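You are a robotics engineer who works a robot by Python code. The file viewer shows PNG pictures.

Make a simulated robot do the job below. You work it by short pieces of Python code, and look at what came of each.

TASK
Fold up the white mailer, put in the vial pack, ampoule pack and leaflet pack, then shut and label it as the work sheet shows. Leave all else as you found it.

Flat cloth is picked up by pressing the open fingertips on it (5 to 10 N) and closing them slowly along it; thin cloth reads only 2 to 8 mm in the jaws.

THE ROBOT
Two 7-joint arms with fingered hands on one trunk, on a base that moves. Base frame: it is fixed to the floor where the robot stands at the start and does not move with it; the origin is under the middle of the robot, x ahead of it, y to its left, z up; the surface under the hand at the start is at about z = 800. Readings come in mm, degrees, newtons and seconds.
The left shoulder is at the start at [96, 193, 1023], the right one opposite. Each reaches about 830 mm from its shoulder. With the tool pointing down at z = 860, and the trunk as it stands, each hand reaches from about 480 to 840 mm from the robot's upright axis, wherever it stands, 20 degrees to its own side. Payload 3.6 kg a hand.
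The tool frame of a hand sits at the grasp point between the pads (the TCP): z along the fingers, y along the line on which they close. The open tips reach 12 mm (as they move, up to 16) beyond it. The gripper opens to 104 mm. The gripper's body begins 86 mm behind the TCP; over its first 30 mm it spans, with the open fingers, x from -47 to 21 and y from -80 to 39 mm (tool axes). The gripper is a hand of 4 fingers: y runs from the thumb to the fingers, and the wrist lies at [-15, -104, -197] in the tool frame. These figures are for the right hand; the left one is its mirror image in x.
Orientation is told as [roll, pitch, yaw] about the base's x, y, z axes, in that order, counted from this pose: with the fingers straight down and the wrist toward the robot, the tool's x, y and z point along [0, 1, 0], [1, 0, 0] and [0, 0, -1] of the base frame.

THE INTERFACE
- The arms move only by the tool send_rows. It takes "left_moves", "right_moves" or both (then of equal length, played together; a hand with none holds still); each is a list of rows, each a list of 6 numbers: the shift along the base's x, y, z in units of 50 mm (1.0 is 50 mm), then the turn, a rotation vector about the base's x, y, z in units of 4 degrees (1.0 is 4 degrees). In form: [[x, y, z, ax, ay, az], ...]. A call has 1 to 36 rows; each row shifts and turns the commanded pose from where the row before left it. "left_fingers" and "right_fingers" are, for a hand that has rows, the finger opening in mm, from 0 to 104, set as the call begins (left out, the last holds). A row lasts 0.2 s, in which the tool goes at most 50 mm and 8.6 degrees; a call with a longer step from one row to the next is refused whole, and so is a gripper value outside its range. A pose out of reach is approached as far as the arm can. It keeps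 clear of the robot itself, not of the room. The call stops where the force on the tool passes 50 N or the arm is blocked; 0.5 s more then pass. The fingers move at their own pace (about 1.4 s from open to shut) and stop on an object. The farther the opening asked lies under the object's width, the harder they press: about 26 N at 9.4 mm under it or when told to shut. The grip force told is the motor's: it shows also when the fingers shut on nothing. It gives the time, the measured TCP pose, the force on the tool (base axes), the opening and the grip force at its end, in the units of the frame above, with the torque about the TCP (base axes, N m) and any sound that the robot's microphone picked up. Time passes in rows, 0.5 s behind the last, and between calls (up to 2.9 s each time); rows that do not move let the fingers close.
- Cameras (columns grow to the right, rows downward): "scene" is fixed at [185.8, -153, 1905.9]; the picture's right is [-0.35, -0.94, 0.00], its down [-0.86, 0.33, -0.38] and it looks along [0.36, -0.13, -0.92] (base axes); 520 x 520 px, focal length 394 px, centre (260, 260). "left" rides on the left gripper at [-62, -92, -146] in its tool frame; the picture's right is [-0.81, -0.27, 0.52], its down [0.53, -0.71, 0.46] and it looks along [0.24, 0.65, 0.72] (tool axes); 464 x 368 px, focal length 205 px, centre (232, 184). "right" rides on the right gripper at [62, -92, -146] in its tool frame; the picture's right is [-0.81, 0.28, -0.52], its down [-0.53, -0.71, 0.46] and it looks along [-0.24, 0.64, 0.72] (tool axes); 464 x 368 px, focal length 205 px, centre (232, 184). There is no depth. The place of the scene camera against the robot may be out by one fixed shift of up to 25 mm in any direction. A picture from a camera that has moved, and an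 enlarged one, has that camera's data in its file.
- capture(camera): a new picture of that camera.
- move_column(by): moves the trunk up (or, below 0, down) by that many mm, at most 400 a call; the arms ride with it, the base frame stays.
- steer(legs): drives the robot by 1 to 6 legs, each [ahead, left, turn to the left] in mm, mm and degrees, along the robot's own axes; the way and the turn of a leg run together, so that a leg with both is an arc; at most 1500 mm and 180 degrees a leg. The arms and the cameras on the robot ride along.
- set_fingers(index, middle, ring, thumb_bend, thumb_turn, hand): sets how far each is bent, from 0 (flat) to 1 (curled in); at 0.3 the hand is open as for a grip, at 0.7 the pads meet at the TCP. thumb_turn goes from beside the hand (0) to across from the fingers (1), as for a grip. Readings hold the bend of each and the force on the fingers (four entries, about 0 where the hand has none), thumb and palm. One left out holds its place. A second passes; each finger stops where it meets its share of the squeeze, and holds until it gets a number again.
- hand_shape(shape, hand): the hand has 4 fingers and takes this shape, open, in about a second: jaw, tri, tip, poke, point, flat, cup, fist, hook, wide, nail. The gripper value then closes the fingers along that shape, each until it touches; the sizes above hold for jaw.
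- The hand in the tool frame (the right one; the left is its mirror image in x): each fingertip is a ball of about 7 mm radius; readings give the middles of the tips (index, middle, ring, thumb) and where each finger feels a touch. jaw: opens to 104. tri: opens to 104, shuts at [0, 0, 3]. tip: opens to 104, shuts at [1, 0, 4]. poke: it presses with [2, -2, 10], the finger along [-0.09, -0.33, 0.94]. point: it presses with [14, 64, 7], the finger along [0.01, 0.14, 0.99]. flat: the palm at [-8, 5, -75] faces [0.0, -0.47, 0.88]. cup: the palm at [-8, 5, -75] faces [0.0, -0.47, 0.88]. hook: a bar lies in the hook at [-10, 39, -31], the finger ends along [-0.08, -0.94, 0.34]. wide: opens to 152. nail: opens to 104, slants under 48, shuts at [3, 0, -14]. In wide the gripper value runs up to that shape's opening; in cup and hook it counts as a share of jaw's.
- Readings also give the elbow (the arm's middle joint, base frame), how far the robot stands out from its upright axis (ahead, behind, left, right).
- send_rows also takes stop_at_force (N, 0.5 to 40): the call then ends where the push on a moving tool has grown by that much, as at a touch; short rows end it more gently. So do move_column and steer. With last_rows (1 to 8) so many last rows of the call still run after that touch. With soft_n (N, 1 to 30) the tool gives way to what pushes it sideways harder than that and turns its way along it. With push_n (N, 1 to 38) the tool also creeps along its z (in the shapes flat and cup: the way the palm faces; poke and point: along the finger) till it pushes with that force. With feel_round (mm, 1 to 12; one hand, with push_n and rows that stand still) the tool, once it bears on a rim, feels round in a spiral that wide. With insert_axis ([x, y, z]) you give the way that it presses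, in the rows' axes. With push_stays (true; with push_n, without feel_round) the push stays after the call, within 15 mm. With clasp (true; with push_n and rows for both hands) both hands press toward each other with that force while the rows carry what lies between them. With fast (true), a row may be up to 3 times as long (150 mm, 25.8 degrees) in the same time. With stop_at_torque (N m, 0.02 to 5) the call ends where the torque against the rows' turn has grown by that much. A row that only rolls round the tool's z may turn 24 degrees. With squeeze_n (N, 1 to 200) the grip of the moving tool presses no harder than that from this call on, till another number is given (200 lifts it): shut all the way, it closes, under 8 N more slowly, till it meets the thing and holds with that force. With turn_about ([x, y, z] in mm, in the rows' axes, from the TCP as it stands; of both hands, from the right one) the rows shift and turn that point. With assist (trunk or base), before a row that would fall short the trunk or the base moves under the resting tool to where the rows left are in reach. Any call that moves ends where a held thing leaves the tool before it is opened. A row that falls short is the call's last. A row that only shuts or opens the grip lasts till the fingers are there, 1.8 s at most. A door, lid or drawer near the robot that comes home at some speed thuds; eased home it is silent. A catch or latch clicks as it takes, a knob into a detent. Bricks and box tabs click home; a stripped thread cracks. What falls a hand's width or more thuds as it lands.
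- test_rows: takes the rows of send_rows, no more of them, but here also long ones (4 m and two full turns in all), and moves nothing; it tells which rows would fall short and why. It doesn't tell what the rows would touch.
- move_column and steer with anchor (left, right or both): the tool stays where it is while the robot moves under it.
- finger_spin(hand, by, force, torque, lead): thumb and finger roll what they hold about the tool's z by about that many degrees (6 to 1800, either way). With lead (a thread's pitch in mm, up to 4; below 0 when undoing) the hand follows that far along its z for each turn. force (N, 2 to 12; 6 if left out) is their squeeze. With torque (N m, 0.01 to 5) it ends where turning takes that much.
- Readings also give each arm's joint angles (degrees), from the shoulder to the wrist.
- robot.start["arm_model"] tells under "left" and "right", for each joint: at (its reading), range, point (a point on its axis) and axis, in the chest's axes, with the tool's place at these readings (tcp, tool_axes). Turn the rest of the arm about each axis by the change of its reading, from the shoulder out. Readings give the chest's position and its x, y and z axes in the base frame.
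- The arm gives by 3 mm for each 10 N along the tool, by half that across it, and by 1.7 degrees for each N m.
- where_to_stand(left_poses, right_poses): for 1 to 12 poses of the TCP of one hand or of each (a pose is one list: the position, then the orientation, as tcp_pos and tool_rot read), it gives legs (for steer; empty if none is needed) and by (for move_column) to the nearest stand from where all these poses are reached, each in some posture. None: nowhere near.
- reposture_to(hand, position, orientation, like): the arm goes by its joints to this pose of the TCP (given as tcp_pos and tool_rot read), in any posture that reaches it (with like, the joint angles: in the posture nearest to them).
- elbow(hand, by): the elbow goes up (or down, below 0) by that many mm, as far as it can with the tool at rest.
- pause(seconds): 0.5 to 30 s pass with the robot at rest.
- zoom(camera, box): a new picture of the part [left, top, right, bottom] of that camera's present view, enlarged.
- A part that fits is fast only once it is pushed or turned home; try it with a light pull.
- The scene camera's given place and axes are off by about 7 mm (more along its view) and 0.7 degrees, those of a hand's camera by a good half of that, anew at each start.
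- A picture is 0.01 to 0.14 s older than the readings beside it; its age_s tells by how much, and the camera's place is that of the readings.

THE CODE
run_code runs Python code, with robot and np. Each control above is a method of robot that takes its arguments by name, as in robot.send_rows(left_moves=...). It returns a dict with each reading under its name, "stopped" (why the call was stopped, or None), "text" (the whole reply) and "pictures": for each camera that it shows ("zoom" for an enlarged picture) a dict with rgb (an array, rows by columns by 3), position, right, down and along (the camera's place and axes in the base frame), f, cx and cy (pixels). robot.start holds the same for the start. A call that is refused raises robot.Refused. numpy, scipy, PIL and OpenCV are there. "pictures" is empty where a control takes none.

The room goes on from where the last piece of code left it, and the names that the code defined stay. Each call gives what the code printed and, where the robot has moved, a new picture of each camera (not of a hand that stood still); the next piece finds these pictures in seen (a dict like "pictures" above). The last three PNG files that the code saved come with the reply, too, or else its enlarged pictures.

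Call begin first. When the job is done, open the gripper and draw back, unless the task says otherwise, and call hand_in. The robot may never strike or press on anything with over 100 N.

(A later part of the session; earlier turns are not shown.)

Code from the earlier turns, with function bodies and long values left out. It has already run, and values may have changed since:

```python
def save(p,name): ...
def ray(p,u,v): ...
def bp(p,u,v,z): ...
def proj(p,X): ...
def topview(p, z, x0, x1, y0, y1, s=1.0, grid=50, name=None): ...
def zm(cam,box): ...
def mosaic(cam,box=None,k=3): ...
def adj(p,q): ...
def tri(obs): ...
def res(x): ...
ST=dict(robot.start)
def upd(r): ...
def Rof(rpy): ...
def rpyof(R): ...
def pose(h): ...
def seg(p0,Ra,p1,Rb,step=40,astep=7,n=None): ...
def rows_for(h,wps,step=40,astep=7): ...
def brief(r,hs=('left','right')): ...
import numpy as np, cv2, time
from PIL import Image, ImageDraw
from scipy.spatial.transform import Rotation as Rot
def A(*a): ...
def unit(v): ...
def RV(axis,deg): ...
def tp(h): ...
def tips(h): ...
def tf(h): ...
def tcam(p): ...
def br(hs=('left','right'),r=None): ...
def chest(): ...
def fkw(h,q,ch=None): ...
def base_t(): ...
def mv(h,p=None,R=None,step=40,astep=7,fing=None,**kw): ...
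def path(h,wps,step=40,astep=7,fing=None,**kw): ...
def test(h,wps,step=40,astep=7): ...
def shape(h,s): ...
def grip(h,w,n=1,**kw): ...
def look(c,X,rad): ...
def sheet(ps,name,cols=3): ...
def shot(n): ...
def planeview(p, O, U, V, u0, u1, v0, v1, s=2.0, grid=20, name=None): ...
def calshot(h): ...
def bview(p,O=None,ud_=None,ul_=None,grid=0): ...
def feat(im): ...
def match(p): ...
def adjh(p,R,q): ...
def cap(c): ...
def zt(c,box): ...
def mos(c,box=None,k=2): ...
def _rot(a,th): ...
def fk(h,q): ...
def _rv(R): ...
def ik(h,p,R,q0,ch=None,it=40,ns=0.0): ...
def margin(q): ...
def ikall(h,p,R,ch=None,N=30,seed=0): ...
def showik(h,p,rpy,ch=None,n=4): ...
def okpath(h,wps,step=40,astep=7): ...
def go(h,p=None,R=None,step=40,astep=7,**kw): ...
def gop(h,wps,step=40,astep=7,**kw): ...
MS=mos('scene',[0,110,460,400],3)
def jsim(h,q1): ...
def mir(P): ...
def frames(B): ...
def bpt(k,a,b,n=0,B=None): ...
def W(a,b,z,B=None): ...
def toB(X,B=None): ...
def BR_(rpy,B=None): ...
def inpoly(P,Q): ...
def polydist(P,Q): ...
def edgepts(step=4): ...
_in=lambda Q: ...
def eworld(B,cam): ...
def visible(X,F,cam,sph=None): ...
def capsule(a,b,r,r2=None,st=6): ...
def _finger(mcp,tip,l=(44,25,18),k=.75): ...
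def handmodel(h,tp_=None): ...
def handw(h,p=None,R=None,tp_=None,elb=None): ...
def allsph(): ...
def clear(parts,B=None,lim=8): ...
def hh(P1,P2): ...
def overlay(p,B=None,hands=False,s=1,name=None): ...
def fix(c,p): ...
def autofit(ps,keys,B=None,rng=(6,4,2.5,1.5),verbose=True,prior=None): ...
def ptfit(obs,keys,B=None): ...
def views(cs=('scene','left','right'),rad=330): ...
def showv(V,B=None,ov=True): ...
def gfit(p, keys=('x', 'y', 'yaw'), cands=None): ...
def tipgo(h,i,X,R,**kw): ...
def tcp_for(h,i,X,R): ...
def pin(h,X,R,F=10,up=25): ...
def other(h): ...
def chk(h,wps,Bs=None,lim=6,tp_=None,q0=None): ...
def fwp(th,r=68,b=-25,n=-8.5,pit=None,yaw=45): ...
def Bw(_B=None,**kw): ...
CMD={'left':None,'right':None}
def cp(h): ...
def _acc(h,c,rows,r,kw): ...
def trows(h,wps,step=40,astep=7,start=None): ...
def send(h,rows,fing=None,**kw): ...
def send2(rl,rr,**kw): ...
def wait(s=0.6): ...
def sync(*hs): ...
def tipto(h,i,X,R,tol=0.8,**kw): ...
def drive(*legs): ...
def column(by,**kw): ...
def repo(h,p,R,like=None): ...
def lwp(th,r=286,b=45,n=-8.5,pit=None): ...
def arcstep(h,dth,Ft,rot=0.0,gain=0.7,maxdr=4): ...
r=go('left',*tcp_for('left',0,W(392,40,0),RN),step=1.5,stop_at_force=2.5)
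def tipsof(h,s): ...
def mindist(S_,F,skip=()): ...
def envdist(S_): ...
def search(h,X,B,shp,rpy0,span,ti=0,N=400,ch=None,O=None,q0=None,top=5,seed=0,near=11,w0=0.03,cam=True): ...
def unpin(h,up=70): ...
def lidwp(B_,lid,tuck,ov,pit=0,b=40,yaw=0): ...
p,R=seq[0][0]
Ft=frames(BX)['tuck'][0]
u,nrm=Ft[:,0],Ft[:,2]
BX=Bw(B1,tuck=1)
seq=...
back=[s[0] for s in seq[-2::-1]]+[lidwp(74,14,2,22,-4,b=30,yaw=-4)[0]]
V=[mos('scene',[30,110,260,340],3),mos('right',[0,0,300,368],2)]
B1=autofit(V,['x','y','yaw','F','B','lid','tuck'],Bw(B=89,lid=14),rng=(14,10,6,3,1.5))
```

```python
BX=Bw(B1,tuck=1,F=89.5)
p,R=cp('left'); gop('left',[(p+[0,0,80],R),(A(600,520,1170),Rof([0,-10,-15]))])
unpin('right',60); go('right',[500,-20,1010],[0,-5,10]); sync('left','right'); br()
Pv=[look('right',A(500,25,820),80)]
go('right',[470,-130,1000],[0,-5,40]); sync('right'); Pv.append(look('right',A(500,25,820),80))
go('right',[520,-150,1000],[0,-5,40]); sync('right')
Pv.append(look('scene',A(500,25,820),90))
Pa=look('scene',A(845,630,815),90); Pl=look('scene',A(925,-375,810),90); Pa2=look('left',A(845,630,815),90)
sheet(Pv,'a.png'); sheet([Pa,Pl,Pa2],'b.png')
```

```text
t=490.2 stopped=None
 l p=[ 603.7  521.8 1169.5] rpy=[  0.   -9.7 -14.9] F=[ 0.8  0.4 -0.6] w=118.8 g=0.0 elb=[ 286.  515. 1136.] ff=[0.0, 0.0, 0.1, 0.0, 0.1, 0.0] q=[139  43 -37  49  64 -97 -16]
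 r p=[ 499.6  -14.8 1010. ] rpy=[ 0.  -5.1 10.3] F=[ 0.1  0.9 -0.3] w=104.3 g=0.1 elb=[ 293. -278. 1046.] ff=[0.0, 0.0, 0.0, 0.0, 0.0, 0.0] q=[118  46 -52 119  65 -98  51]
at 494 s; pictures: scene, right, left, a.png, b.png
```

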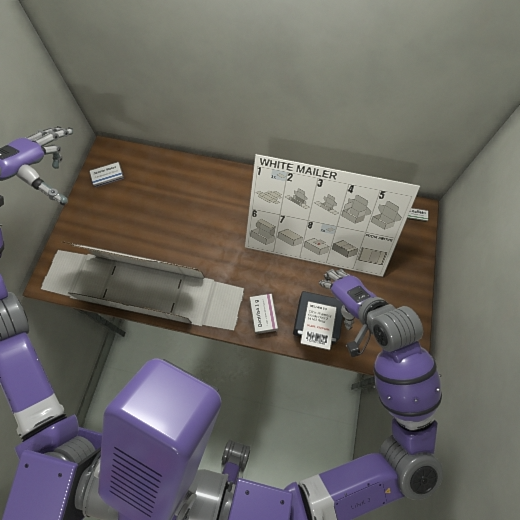

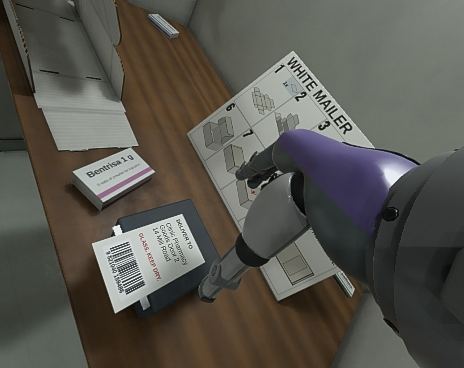

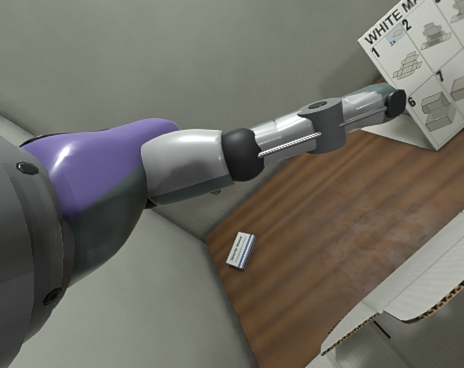

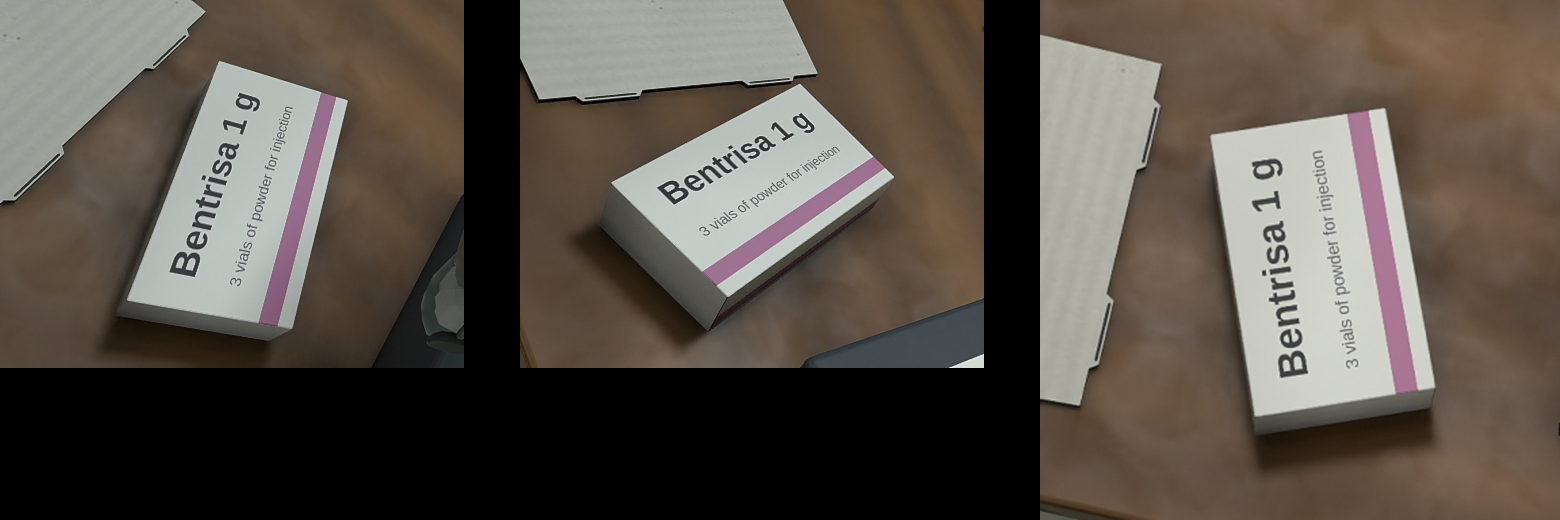

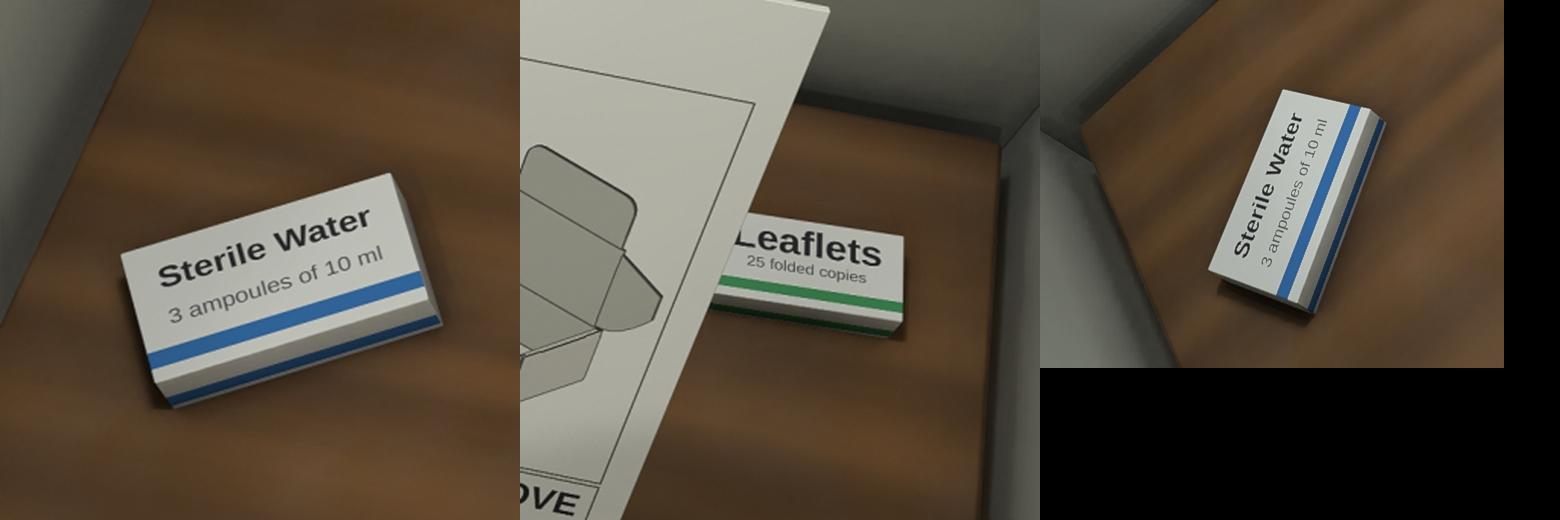

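```python
vc=[tri(list(zip(Pv,uv))) for uv in [[(219,61),(280,85),(171,135)],[(347,100),(374,177),(345,108)],[(293,328),(207,295),(395,388)],[(127,301),(92,183),(215,416)]]]
vc=np.array(vc); print(vc,np.linalg.norm(vc-np.roll(vc,1,0),axis=1),vc.mean(0),np.degrees(np.arctan2(*(vc[0]+vc[1]-vc[2]-vc[3])[[1,0]])))
ac=np.array([tri([(Pa,a),(Pa2,b)]) for a,b in zip([(121,254),(390,173),(428,298),(156,383),(442,325),(174,407)],[(169,270),(243,90),(330,109),(256,303),(346,122),(274,314)])])
print(ac,np.linalg.norm(ac[:4]-np.roll(ac[:4],1,0),axis=1),ac[:4].mean(0))
b=bp(Pl,367,338,800); print(b)
for z in(815,820,825): print(z,bp(Pl,382,321,z),bp(Pl,384,236,z),bp(Pl,228,213,z))
br(); print(envdist(np.concatenate(list(handw('right').values()))))
```

```text
[[534.7  67.  831.5]
 [557.8  10.1 832.5]
 [465.  -27.8 834.6]
 [442.2  29.  832.4]] [ 99.9  61.4 100.2  61.3] [499.9  19.6 832.7] 22.283022590581567
[[835.9 680.  815.4]
 [888.8 601.4 816. ]
 [842.7 569.9 816.8]
 [790.4 649.  815. ]
 [841.7 569.3 802.1]
 [790.8 649.2 798.8]] [55.1 94.7 55.9 94.9] [839.4 625.1 815.8]
[ 909.9 -414.   800. ]
815 [ 908.4 -413.3  815. ] [ 942.  -411.6  815. ] [ 938.7 -358.2  815. ]
820 [ 905.3 -411.5  820. ] [ 938.7 -409.8  820. ] [ 935.4 -356.7  820. ]
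825 [ 902.2 -409.7  825. ] [ 935.4 -408.1  825. ] [ 932.1 -355.1  825. ]
t=493.9 stopped=None
 l p=[ 603.7  521.8 1169.5] rpy=[  0.   -9.7 -14.9] F=[-0.3  0.4 -0.1] w=118.8 g=0.0 elb=[ 286.  515. 1136.] ff=[0.1, 0.0, 0.0, 0.0, 0.1, 0.0] q=[139  43 -37  49  64 -97 -16]
 r p=[ 519.7 -152.   997.6] rpy=[ 0.  -4.9 40.1] F=[-0.8 -0.6 -0.1] w=104.3 g=0.0 elb=[ 216. -340. 1026.] ff=[0.0, 0.0, 0.0, 0.1, 0.0, 0.0] q=[108  63 -42  99  92 -82  -7]
49.665904036352856
at 494 s; pictures: none, as the robot has not moved
```

```python
Rg=Rof([0,0,112.3]); Pg=A(499.9,19.6,818)+Rg@A(5,0,0)
shape('right','jaw'); grip('right',88)
gop('right',[(A(510,-40,960),Rof([0,0,80])),(Pg+[0,0,70],Rg)]); sync('right'); go('right',Pg+[0,0,30],Rg); sync('right'); br('right'); print(tips('right'))
go('right',Pg,Rg,step=6,stop_at_force=4); br('right')
assert not ST['stopped']
grip('right',45,n=2,squeeze_n=14); wait(); br('right')
go('right',Pg+[0,0,25],Rg,step=8); wait(); br('right')
sheet([look('scene',A(500,20,830),110),cap('right')],'a.png')
```

```text
t=501.1 stopped=None
 r p=[496.   20.  846.1] rpy=[  0.    0.2 112.5] F=[-0.2  0.3  0.1] w=88.3 g=0.1 elb=[ 318. -218.  962.] ff=[0.1, 0.0, 0.0, 0.0, 0.0, 0.1] q=[101  32 -52  82 101 -97 -66]
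[[471.2  64.8 841.8]
 [486.5  71.2 841.6]
 [501.1  78.3 845.6]
 [515.2 -28.4 843.8]]
t=502.3 stopped=stopped in row 3 (right hand): the force on the tool changed by as much as was asked; the commanded pose now lies on the row's line, as far along as the tool got
  !right joints allow a turn about the tool's z of: [220.0, -110.0]
  !stopped in row 3 (right hand): the force on the tool changed by as much as was asked; the commanded pose now lies on the row's line, as far along as the tool got
 r p=[494.9  18.4 840.4] rpy=[  0.2   0.5 112.5] F=[-1.1 -0.2  1.8] w=88.3 g=0.1 elb=[ 315. -223.  958.] ff=[0.0, 0.1, 0.0, 0.0, 1.7, 0.0] q=[101  33 -54  82 101 -96 -66]
Traceback (most recent call last):
  File "code62", line 6, in <module>
    assert not ST['stopped']
           ^^^^^^^^^^^^^^^^^
AssertionError
at 502 s; pictures: scene, right
```

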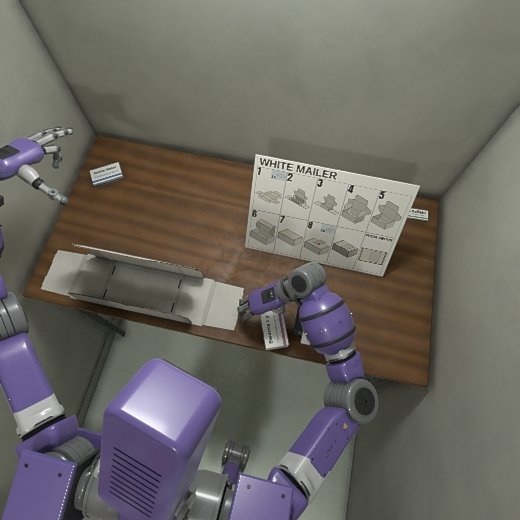

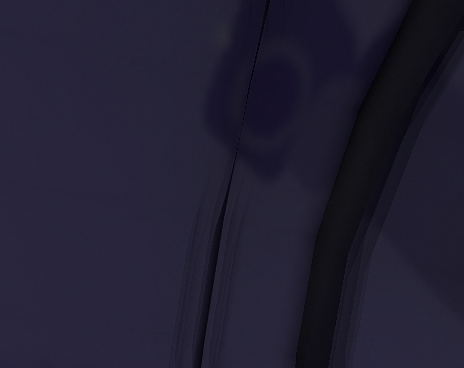

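```python
z0=look('scene',A(500,0,830),150)
p,R=tp('right'); CMD['right']=None; go('right',p+[0,0,60],R,step=10); sync('right'); br('right')
z1=look('scene',A(500,0,830),150); sheet([z0,z1],'a.png')
print(r['text'][-600:])
```

```text
t=504.7 stopped=None
 r p=[496.2  17.  900.2] rpy=[  0.    0.1 112.5] F=[-0.2  0.1  0.6] w=88.1 g=0.2 elb=[ 325. -219.  986.] ff=[0.0, 0.0, 0.0, 0.1, 0.0, 0.1] q=[ 107   32  -51   81  104 -101  -62]
.1, -64.5, 5.9]]
right_joint angles: [105.0, 0.0, -79.8, 99.9, 60.9, -65.5, 16.2]
right_elbow: [387.8, -309.1, 951.2]
left joints allow a turn about the tool's z of: [20.0, -50.0]
trunk travel left (down, up): [-282.0, 254.0]
robot x, y, heading: [158.2, 41.8, -33.4]
stands out: [868.0, 288.0, 415.0, 260.0]
chest position: [217.5, 0.9, 1064.6]
chest axes: [[0.6822, -0.4519, -0.5748], [0.5527, 0.8334, 0.0006], [0.4788, -0.3181, 0.8183]]
stopped in row 8 (left hand): the force on the tool changed by as much as was asked; the commanded pose now lies on the row's line, as far along as the tool got
at 505 s; pictures: scene, right, a.png
```

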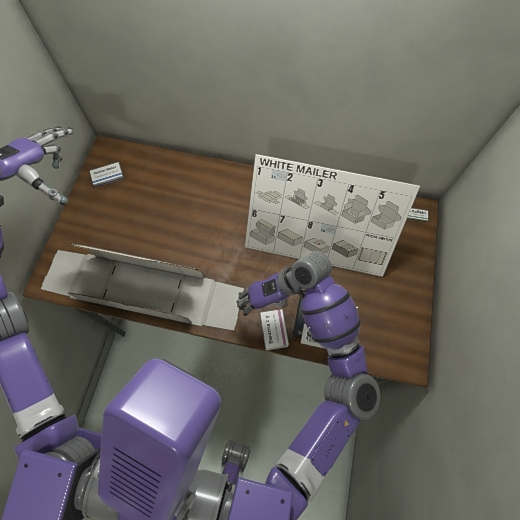

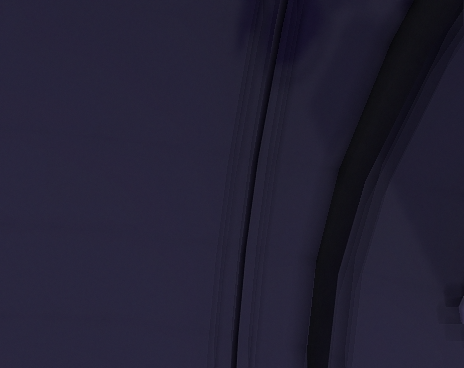

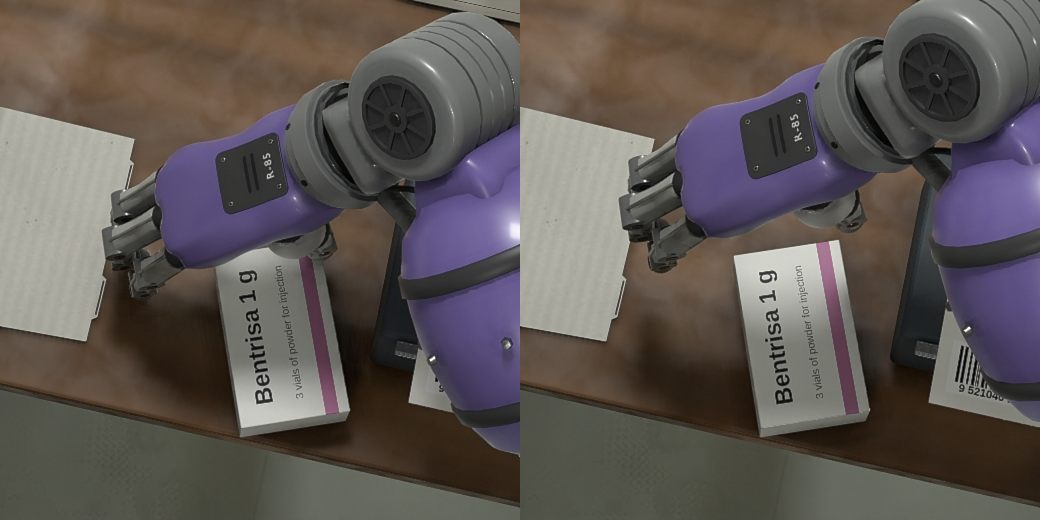

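```python
vc=np.array([bp(z1,u,v,832.5) for u,v in [(214,256),(320,240),(349,408),(241,425)]]); c=vc.mean(0); hd=np.degrees(np.arctan2(*(vc[0]+vc[1]-vc[2]-vc[3])[[1,0]])); print(vc,c,hd)
Rg=Rof([0,0,hd+90]); Pg=A(c[0],c[1],818)+Rg@A(5,0,0)
go('right',Pg+[0,0,80],Rg,step=12); sync('right'); go('right',Pg+[0,0,36],Rg,step=8); sync('right'); br('right'); print(tips('right'))
z=look('scene',c,120); I=Image.fromarray(z['rgb']); d=ImageDraw.Draw(I)
for u,v in proj(z,vc): d.ellipse([u-2,v-2,u+2,v+2],fill=(255,0,0))
I.save('a.png')
```

```text
[[497.   28.2 832.5]
 [520.3 -29.6 832.5]
 [429.2 -65.5 832.5]
 [406.2  -8.4 832.5]] [463.2 -18.8 832.5] 21.703806895784872
t=508.6 stopped=stopped in row 6 (right hand): the force on the tool passed its limit at 51 N (the readings are from after the stop); the commanded pose is now the measured one
  !right joints allow a turn about the tool's z of: [210.0, -120.0]
  !stops so far: 1, the hardest at 51 N
  !stopped in row 6 (right hand): the force on the tool passed its limit at 51 N (the readings are from after the stop); the commanded pose is now the measured one
 l p=[ 604.4  519.8 1169. ] rpy=[ -0.   -9.6 -14.9] F=[ 0.8 -0.2  0.2] w=118.8 g=0.1 elb=[ 286.  513. 1134.] ff=[0.0, 0.0, 0.0, 0.1, 0.1, 0.1] q=[139  44 -37  50  64 -97 -16]
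 r p=[460.4 -19.3 874.1] rpy=[ -1.    4.6 111.2] F=[ 0.  -1.7  0.1] w=88.9 g=0.0 elb=[ 292. -263.  965.] ff=[0.0, 0.0, 0.1, 0.0, 0.0, 0.0] q=[100  41 -49  96 102 -99 -59]
Traceback (most recent call last):
  File "code64", line 4, in <module>
    go('right',Pg+[0,0,80],Rg,step=12); sync('right'); go('right',Pg+[0,0,36],Rg,step=8); sync('right'); br('right'); print(tips('right'))
                                                       ~~^^^^^^^^^^^^^^^^^^^^^^^^^^^^^^^
RuntimeError: stopped
at 509 s; hardest force stop 51 N; pictures: scene, right
```

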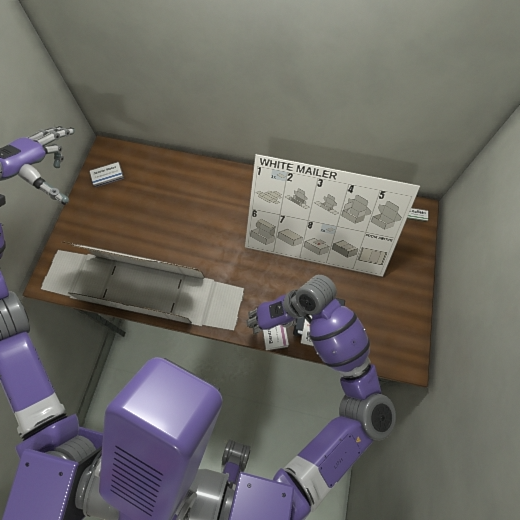

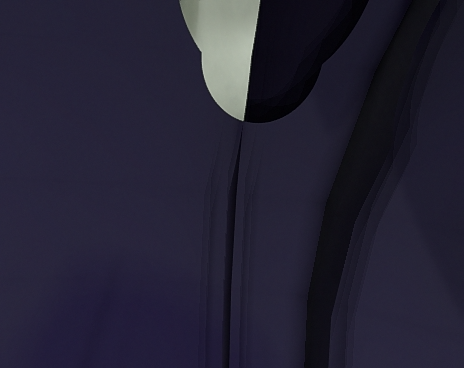

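```python
p,R=tp('right'); CMD['right']=None; print(tips('right'))
gop('right',[(p+[0,0,90],R),(A(470,-170,1020),Rof([0,0,50]))],step=20); sync('right')
D1=look('right',A(510,-110,850),130)
go('right',[520,-250,1030],[0,-5,45],step=20); sync('right'); br('right')
D2=look('right',A(510,-110,850),130); D3=look('scene',A(510,-90,850),140)
sheet([D1,D2,D3],'a.png')
a=np.array(topview(D3,862,400,640,-230,60,2,20)); b=np.array(topview(MS,862,400,640,-230,60,2,20)); sheet([a,b],'b.png')
```

```text
[[437.   25.7 865.8]
 [452.4  31.8 865.9]
 [467.   38.8 870.1]
 [475.8 -60.7 873.1]]
t=514.9 stopped=None
  !stops so far: 1, the hardest at 51 N
 r p=[ 520.3 -250.  1029.9] rpy=[-0.3 -4.7 44.8] F=[-0.6  0.1  0.2] w=86.9 g=0.1 elb=[ 212. -343. 1049.] ff=[0.1, 0.1, 0.0, 0.0, 0.1, 0.0] q=[114  64 -40  79  99 -92 -29]
at 515 s; pictures: scene, right, a.png, b.png
```

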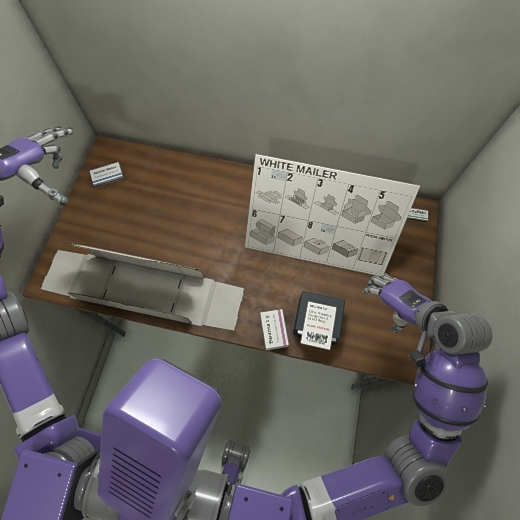

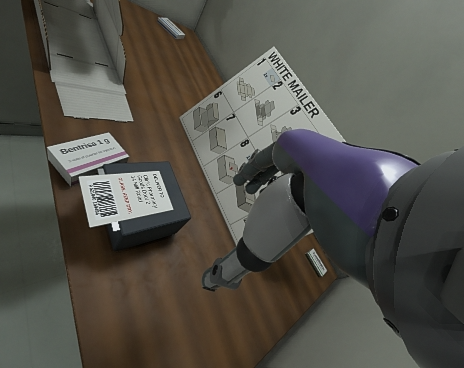

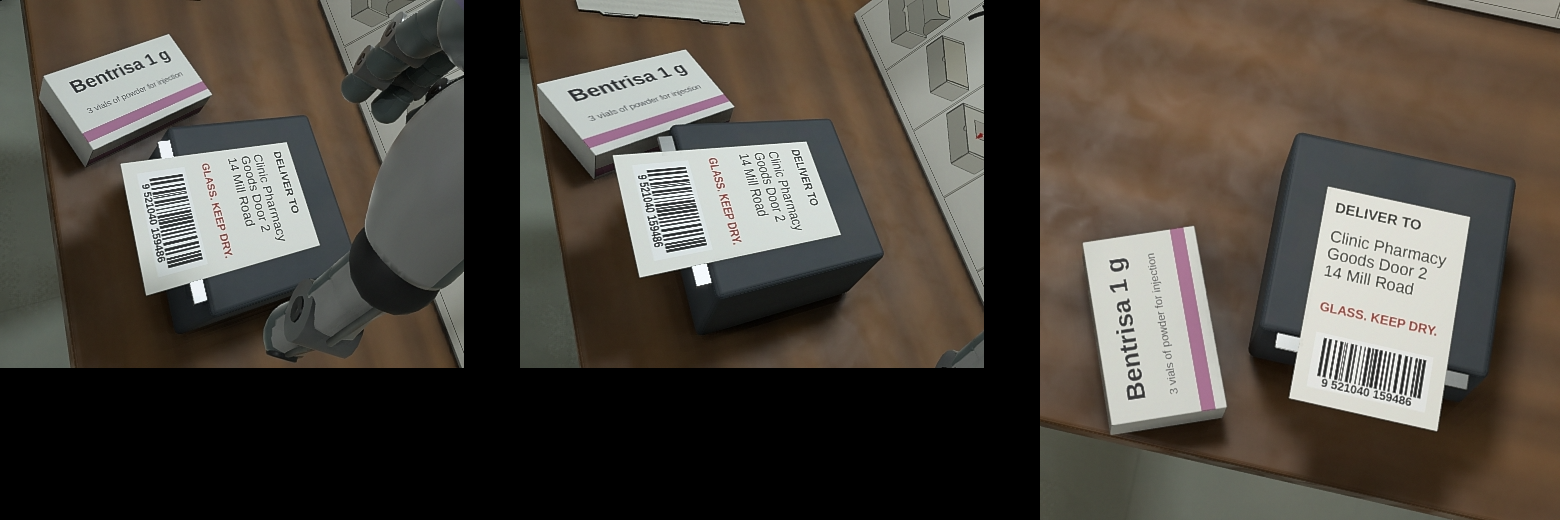

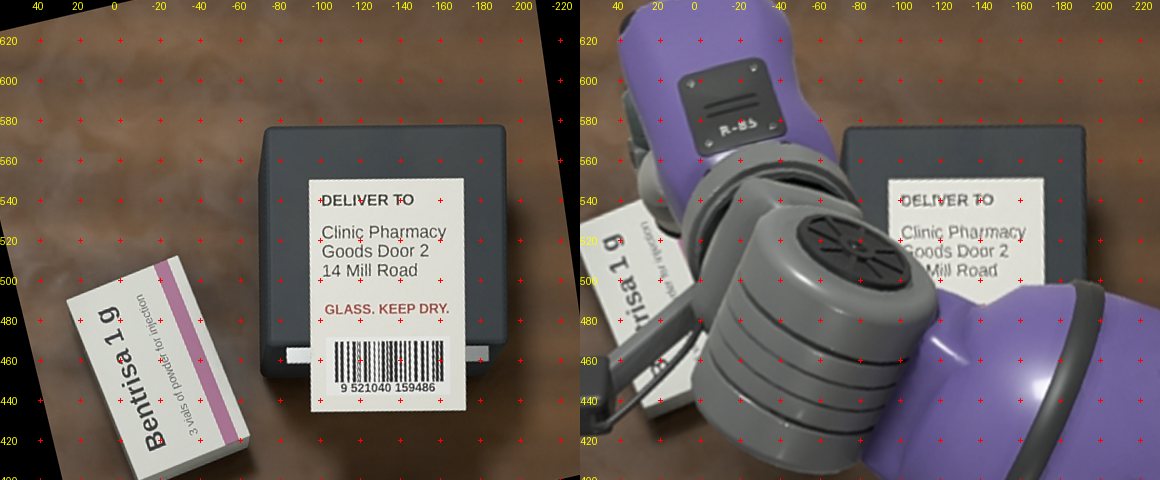

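```python
OBST=[(A(462,-194,800),A(579,-71,867)),(A(432,-175,862),A(470,-93,867)),(A(785,565,800),A(893,685,818))]
def safe(h,wps,Bs=None,lim=4,skip=(),tp_=None,n=25,boxlim=None,quiet=False):
    # dense check of a path: room, box, other hand
    p,R=cp(h); q=np.array(ST[h+'_joint angles']); O=np.concatenate(list(handw(other(h)).values()))[::2]; worst={}
    parts=handmodel(h,tp_)
    for i,w in enumerate(wps):
        p1=p if w[0] is None else np.array(w[0],float); R1=R if w[1] is None else (Rof(w[1]) if np.shape(w[1])==(3,) else w[1])
        rv=Rot.from_matrix(R1@R.T).as_rotvec(); m=max(1,int(max(np.linalg.norm(p1-p)/n,np.degrees(np.linalg.norm(rv))/8))+1); F=frames(Bs[i] if Bs else BX)
        for s in np.arange(1,m+1)/m:
            pp=p+(p1-p)*s; RR=Rot.from_rotvec(rv*s).as_matrix()@R; q,e=ik(h,pp,RR,q,ns=3); pts=fkw(h,q)[2]; el=pts[3]; wr=pts[5]
            P={k:np.c_[pp+v[:,:3]@RR.T,v[:,3]] for k,v in parts.items()}
            P['fore']=np.r_[capsule(wr,wr+(el-wr)*.35,48,70,25),capsule(wr+(el-wr)*.35,el,70,60,25),capsule(el,pts[1],60,58,50)]
            for k,S_ in P.items():
                for kind,d in(('env',envdist(S_)),('box',mindist(S_,F)),('arm',(np.linalg.norm(S_[::2,None,:3]-O[None,:,:3],axis=2)-S_[::2,None,3]-O[None,:,3]).min())):
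                    key=k+'-'+kind
                    if key not in worst or d<worst[key][0]: worst[key]=(round(float(d)),i)
        p,R=p1,R1
    bad={k:v for k,v in worst.items() if v[0]<lim and k not in skip and not k.startswith('cam-arm')}
    if not quiet: print(h,'near:',{k:v for k,v in worst.items() if v[0]<12},'q_end',q.round().astype(int))
    return not bad
def sgo(h,wps,step=25,astep=6,skip=(),lim=4,Bs=None,tp_=None,quiet=False,**kw):
    assert safe(h,wps,Bs,lim,skip,tp_,quiet=quiet),'too near'
    return gop(h,wps,step,astep,**kw)
vc=np.array([bp(D3,u,v,832.5) for u,v in [(43,242),(153,226),(186,407),(70,426)]]); c=vc.mean(0); hd=np.degrees(np.arctan2(*(vc[0]+vc[1]-vc[2]-vc[3])[[1,0]])); print(c,hd)
sgo('right',[(A(490,-60,980),Rof([0,0,30]))])
shape('right','wide'); grip('right',128); print(ST['right_fingertips'])
Rg=Rof([0,0,hd]); tz=np.array(ST['right_fingertips'])[:,2].mean(); Pg=A(c[0],c[1],817+tz)+Rg@A(6,0,0)
sgo('right',[(Pg+[0,0,90],Rg)]); sync('right'); sgo('right',[(Pg+[0,0,36],Rg)],step=8); sync('right'); br('right'); print(tips('right'))
safe('right',[(Pg,Rg)])
z=look('scene',c,120); I=Image.fromarray(z['rgb']); d=ImageDraw.Draw(I)
for u,v in proj(z,vc): d.ellipse([u-2,v-2,u+2,v+2],fill=(255,0,0))
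sheet([np.array(I),look('right',c,90)],'a.png')
```

```text
[462.3 -18.5 832.5] 21.621289863387794
right near: {} q_end [115  57 -53 114  81 -85  24]
[[5.9, 70.7, -3.4], [-11.7, 71.8, -2.3], [-27.3, 71.6, -6.7], [-0.2, -72.0, -4.7]]
right near: {} q_end [107  55 -60 129  64 -83  46]
right near: {} q_end [ 98  56 -61 129  55 -78  46]
t=524.4 stopped=None
  !stops so far: 1, the hardest at 51 N
 r p=[461.4 -13.3 850.6] rpy=[ 0.4  0.2 21.5] F=[0.5 0.1 0.2] w=126.3 g=0.0 elb=[ 238. -317.  984.] ff=[0.1, 0.0, 0.1, 0.1, 0.0, 0.1] q=[ 98  56 -61 128  56 -78  46]
[[525.   18.1 853.8]
 [531.6   2.1 853.2]
 [538.  -12.5 856.9]
 [394.5 -39.9 855.5]]
right near: {'index-env': (9, 0), 'middle-env': (9, 0), 'thumb-env': (11, 0)} q_end [ 94  56 -64 128  50 -74  47]
at 524 s; pictures: scene, right, a.png
```

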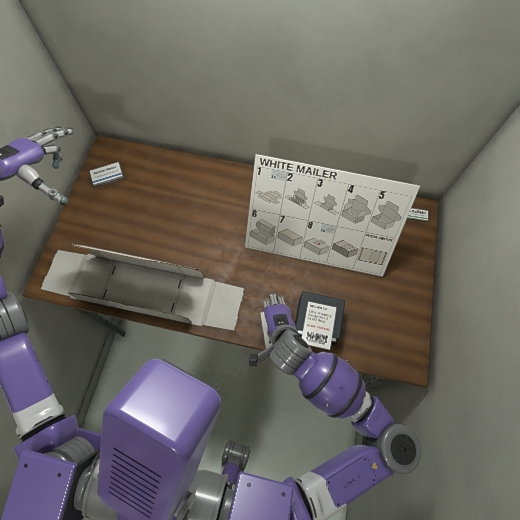

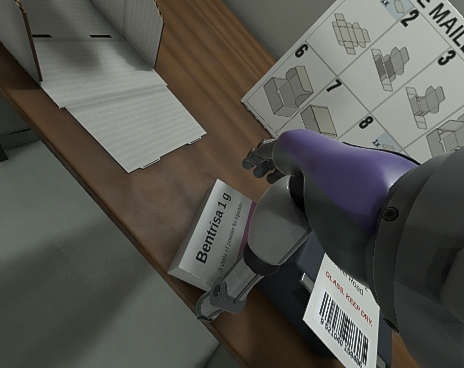

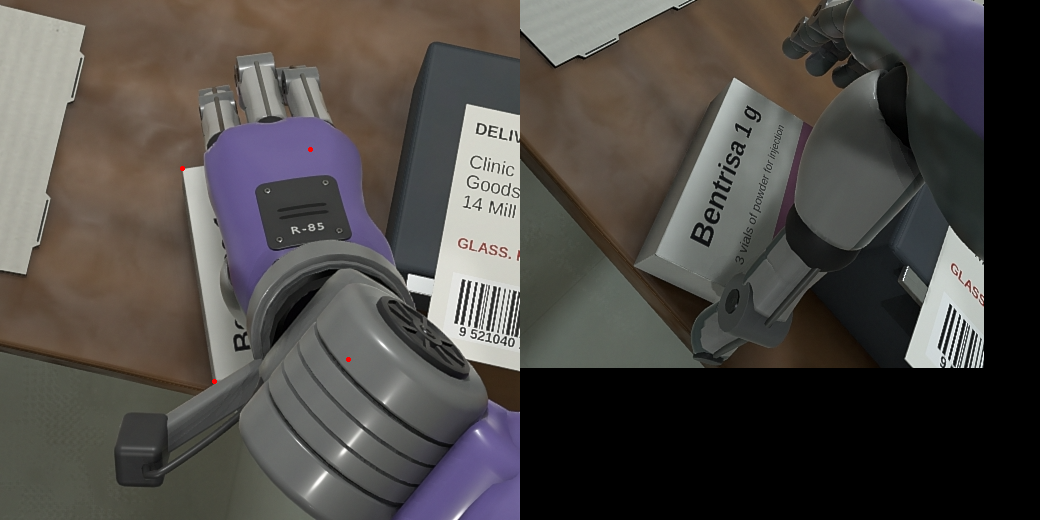

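```python
Pg=Pg+[0,0,6]
go('right',Pg,Rg,step=6,stop_at_force=4); assert not ST['stopped']
grip('right',80,n=2,squeeze_n=14); wait(); br('right'); print(tips('right'))
go('right',Pg+[0,0,15],Rg,step=5); wait(); br('right')
sheet([look('scene',c,110),look('right',c,90)],'a.png')
```

```text
t=528.3 stopped=None
  !stops so far: 1, the hardest at 51 N
 r p=[460.5 -12.  820.2] rpy=[-0.1 -0.1 21.6] F=[-0.8 -1.4  3.2] w=93.6 g=13.1 elb=[ 234. -316.  971.] ff=[9.7, 2.4, 1.4, 0.0, 15.5, 0.1] q=[ 94  56 -63 128  51 -75  46]
[[510.6  14.  817. ]
 [514.1  -2.1 815.7]
 [520.6 -17.7 820.7]
 [405.2 -33.1 817.6]]
t=529.9 stopped=None
  !stops so far: 1, the hardest at 51 N
 r p=[461.2 -12.7 832.3] rpy=[-0.1 -0.1 21.5] F=[-0.8 -0.4 -0.2] w=101.0 g=14.0 elb=[ 233. -311.  972.] ff=[12.2, 1.4, 1.4, 0.0, 15.6, 0.1] q=[ 96  56 -62 129  53 -77  46]
at 530 s; pictures: scene, right, a.png
```

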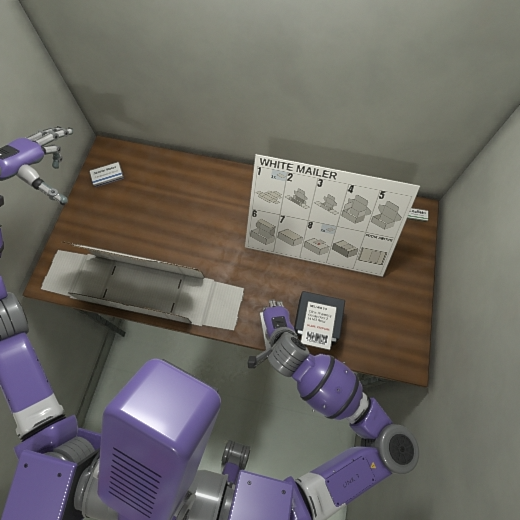

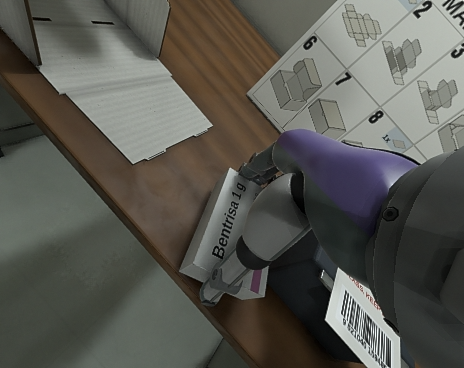

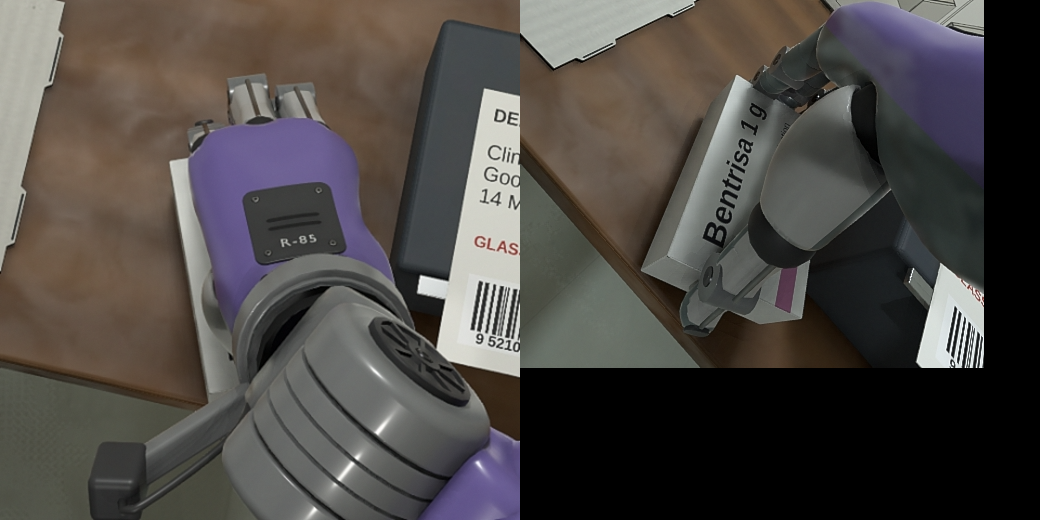

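```python
Rp=Rof([0,0,62]); Pp=A(627,22,Pg[2])+Rp@A(6,0,0)
sgo('right',[(Pg+[0,0,35],Rg),(A(550,35,Pg[2]+35),Rof([0,0,35])),(Pp+[0,0,35],Rp)],step=12,astep=4); wait(); br('right')
safe('right',[(Pp-[0,0,5],Rp)])
go('right',Pp+[0,0,12],Rp,step=6); go('right',Pp-[0,0,8],Rp,step=2,stop_at_force=3); br('right')
assert ST['stopped']
grip('right',116,n=2); wait(); p,R=tp('right'); CMD['right']=None
sgo('right',[(p+[0,0,50],R)],step=8); sgo('right',[(A(520,0,980),Rof([0,-5,35]))]); sync('right')
z=look('scene',A(620,20,830),130); sheet([z,look('right',A(620,20,830),100)],'a.png')
```

```text
right near: {} q_end [109  30 -62  69  88 -71 -30]
t=534.6 stopped=None
  !stops so far: 1, the hardest at 51 N
 r p=[622.8  25.  854.2] rpy=[-0.2  0.  61.9] F=[-0.2 -1.  -1.8] w=102.2 g=13.9 elb=[ 336. -199.  992.] ff=[9.6, 1.3, 1.5, 0.0, 13.5, 0.0] q=[109  29 -60  68  87 -72 -30]
right near: {'index-env': (2, 0), 'middle-env': (2, 0), 'ring-env': (6, 0), 'thumb-env': (6, 0)} q_end [105  29 -61  68  86 -68 -32]
t=537.0 stopped=stopped in row 4 (right hand): the force on the tool changed by as much as was asked; the commanded pose now lies on the row's line, as far along as the tool got
  !right joints allow a turn about the tool's z of: [160.0, -40.0]
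  !stops so far: 1, the hardest at 51 N
  !stopped in row 4 (right hand): the force on the tool changed by as much as was asked; the commanded pose now lies on the row's line, as far along as the tool got
 r p=[623.8  25.2 827.8] rpy=[-0.1 -0.1 61.9] F=[-0.3  0.3 -0.1] w=96.0 g=14.3 elb=[ 332. -202.  978.] ff=[7.7, 1.9, 2.3, 0.0, 12.2, 0.0] q=[106  29 -60  68  86 -70 -32]
right near: {} q_end [111  29 -60  68  87 -74 -29]
right near: {} q_end [115  49 -56 111  76 -79  23]
at 544 s; pictures: scene, right, a.png
```

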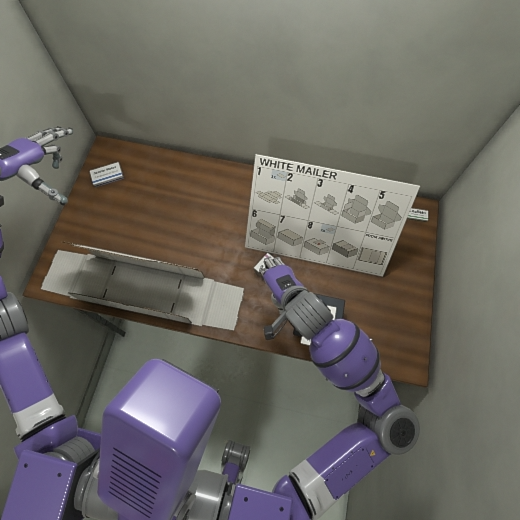

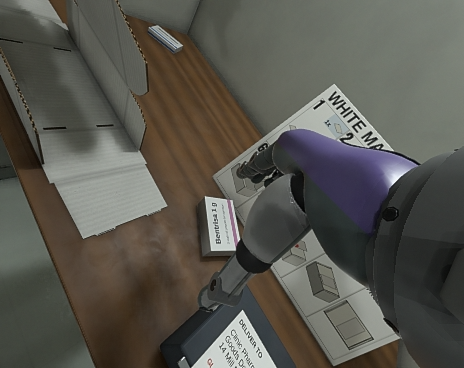

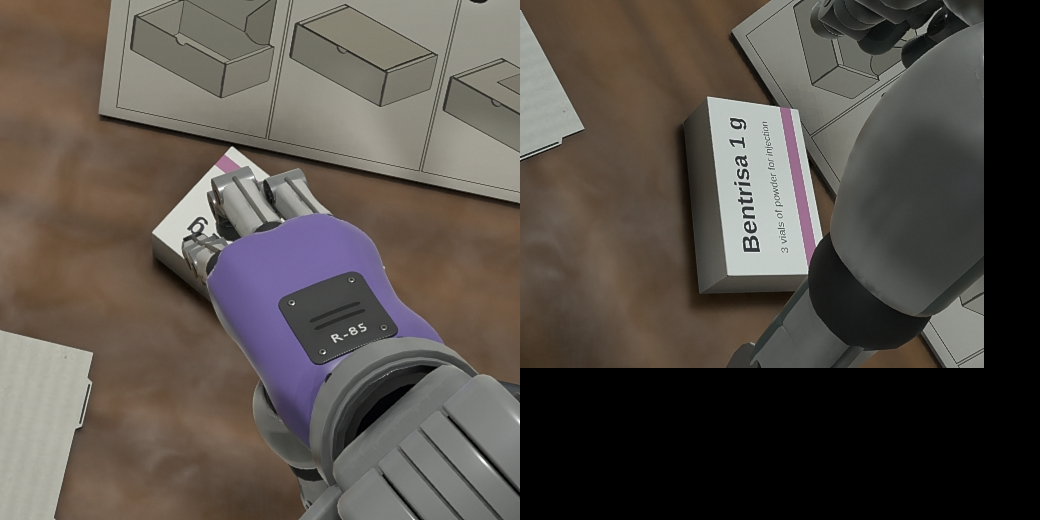

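```python
OBST=OBST[:3]+[(A(575,-40,800),A(682,82,834))]
shape('right','jaw'); grip('right',40)
V=[mos('scene',[30,180,260,350],3),mos('right',[0,0,300,300],2)]
BX=autofit(V,['x','y','yaw','F','B','lid'],BX,rng=(5,3,1.5))
Rg=BR_([0,0,0]); Pg=bpt('F',-69.5-58,-45,0)
sgo('right',[(A(440,200,1000),BR_([0,-5,20])),(Pg+[0,0,70],Rg)]); sync('right'); br('right')
sgo('right',[(Pg,Rg)],step=10); sync('right'); print(toB(tips('right')))
grip('right',0,n=2,squeeze_n=12); wait(); br('right'); print(toB(tips('right')))
p,R=cp('right'); Q=RV([0,0,1],-BX['yaw']); c0=W(0,0,0); c1=A(496,257,c0[2])
gop('right',[(c1+Q@(p-c0),Q@R)],step=8); wait(); br('right')
V=[mos('scene',[60,180,300,360],3),mos('right',[0,0,300,368],2)]
B1=autofit(V,['x','y','yaw','F','B','lid'],Bw(x=496,y=257,yaw=0),rng=(12,8,5,3,1.5)); showv(V,B1)
```

```text
fit {'x': 495.5, 'y': 381.6, 'yaw': 1.1, 'F': 88.4, 'B': 94.7, 'lid': 13.1} n 1034 med 0.16
right near: {} q_end [137 -14 -87  87  65 -97  98]
t=551.4 stopped=None
  !stops so far: 1, the hardest at 51 N
 r p=[427.8 334.6 926.8] rpy=[ 0.  -0.3  1. ] F=[-0.5  0.4 -0.6] w=40.3 g=0.1 elb=[ 347.   27. 1128.] ff=[0.1, 0.1, 0.0, 0.0, 0.0, 0.1] q=[140 -13 -89  87  68 -94  98]
right near: {} q_end [135 -14 -96  89  63 -90 104]
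[[-43.5 -39.6  57.9]
 [-44.1 -57.2  57. ]
 [-43.5 -73.8  60.6]
 [-98.5 -45.9  58.2]]
t=557.0 stopped=None
  !stops so far: 1, the hardest at 51 N
 r p=[425.5 334.8 863.2] rpy=[-0.   0.2  1.2] F=[ 0.1  0.7 -0.1] w=0.1 g=12.5 elb=[ 354.   32. 1081.] ff=[6.6, 2.8, 1.2, 0.0, 10.6, 0.0] q=[131 -14 -94  89  60 -92 102]
[[-66.1 -40.1  56.3]
 [-66.7 -57.6  58.1]
 [-68.3 -73.8  61.3]
 [-79.3 -45.5  58.7]]
t=561.4 stopped=None
  !stops so far: 1, the hardest at 51 N
 r p=[424.  211.2 863.8] rpy=[ 0.2 -0.1  0. ] F=[-0.5 -0.1 -0.2] w=0.1 g=12.4 elb=[ 370.  -89. 1090.] ff=[6.3, 3.1, 1.6, 0.0, 11.0, 0.0] q=[132   8 -95 115  59 -94 106]
fit {'x': 496.4, 'y': 254.1, 'yaw': -2.0, 'F': 87.3, 'B': 91.0, 'lid': 17.2} n 599 med 0.21
at 561 s; pictures: scene, right, v0.png, v1.png
```

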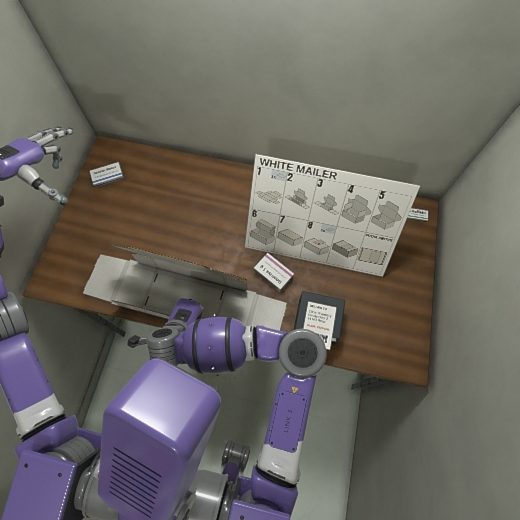

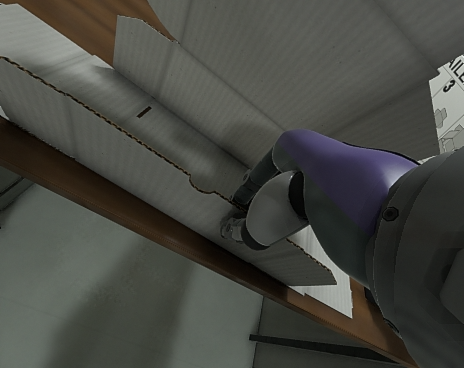

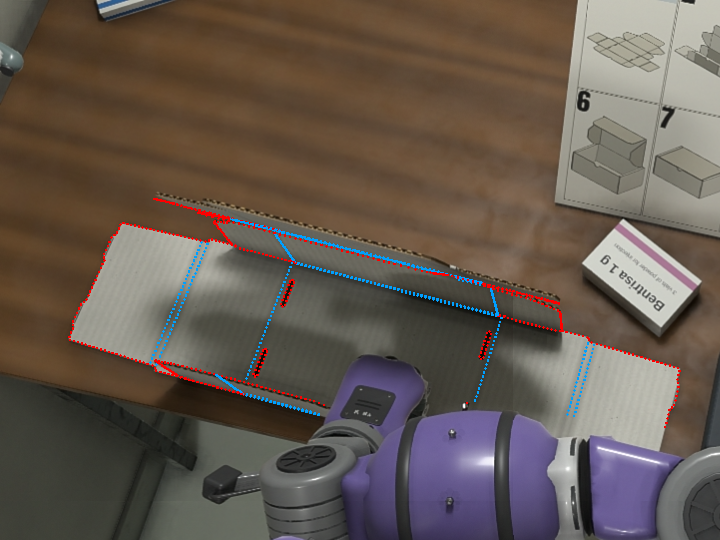

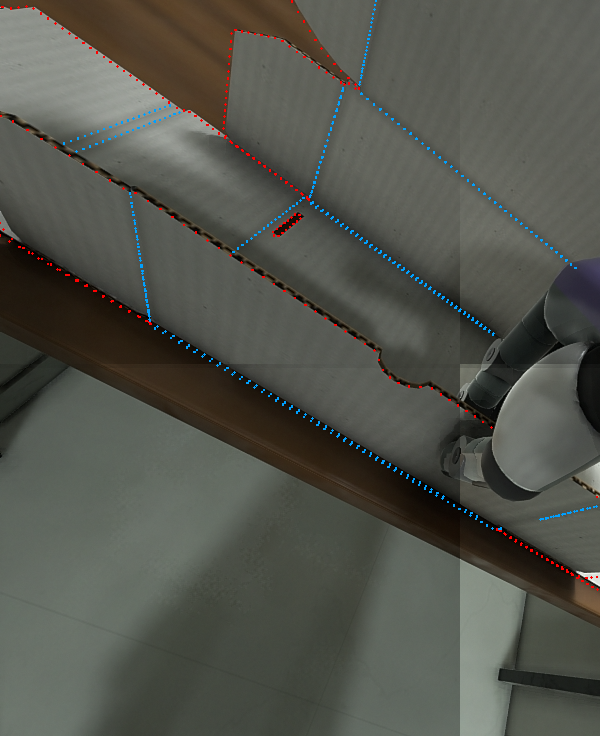

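```python
BX=Bw(B1,B=94.5,lid=13.3,F=88.5)
grip('right',40,squeeze_n=200); p,R=cp('right'); sgo('right',[(p+[-15,0,60],R),(W(-90,-70,140),BR_([0,-3,55]))],skip=('index-box','middle-box','ring-box','thumb-box'))
shape('right','jaw'); shape('left','point')
drive([-50,0,0]); sync('left','right')
V=[mos('scene',[60,180,300,360],3),mos('right',[0,0,300,368],2)]
BX=autofit(V,['x','y','yaw','F','B','lid'],BX,rng=(6,3,1.5)); showv(V)
Rp=BR_([0,-1,62]); print(clear(handw('right',W(-8,-30,11),Rp),lim=15))
sgo('right',[(W(-20,-30,110),Rp),(W(-8,-30,50),Rp)]); sync('right')
pin('right',W(-8,-30,0),Rp,F=20); print(clear(handw('right'),lim=15))
```

```text
right near: {} q_end [133  30 -83 123  75 -66  46]
base (array([-81.3, 120.2]), -0.7000000000000028) None
fit {'x': 496.5, 'y': 254.6, 'yaw': -2.0, 'F': 87.0, 'B': 91.9, 'lid': 15.8} n 790 med 0.3
{'index-base': 1.3, 'index-table': 4.7, 'middle-base': 0.5, 'middle-table': 3.9, 'ring-base': 3.6, 'ring-B': 14.6, 'ring-table': 7.0, 'thumb-base': -0.3, 'thumb-table': 3.1}
right near: {'ring-box': (3, 0), 'palm-box': (2, 0)} q_end [120  16 -84  86  78 -57  10]
Traceback (most recent call last):
  File "code70", line 9, in <module>
    sgo('right',[(W(-20,-30,110),Rp),(W(-8,-30,50),Rp)]); sync('right')
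    ~~~^^^^^^^^^^^^^^^^^^^^^^^^^^^^^^^^^^^^^^^^^^^^^^^^^
  File "code66", line 23, in sgo
    assert safe(h,wps,Bs,lim,skip,tp_,quiet=quiet),'too near'
           ~~~~^^^^^^^^^^^^^^^^^^^^^^^^^^^^^^^^^^^
AssertionError: too near
at 571 s; pictures: scene, right, left, v0.png, v1.png
```

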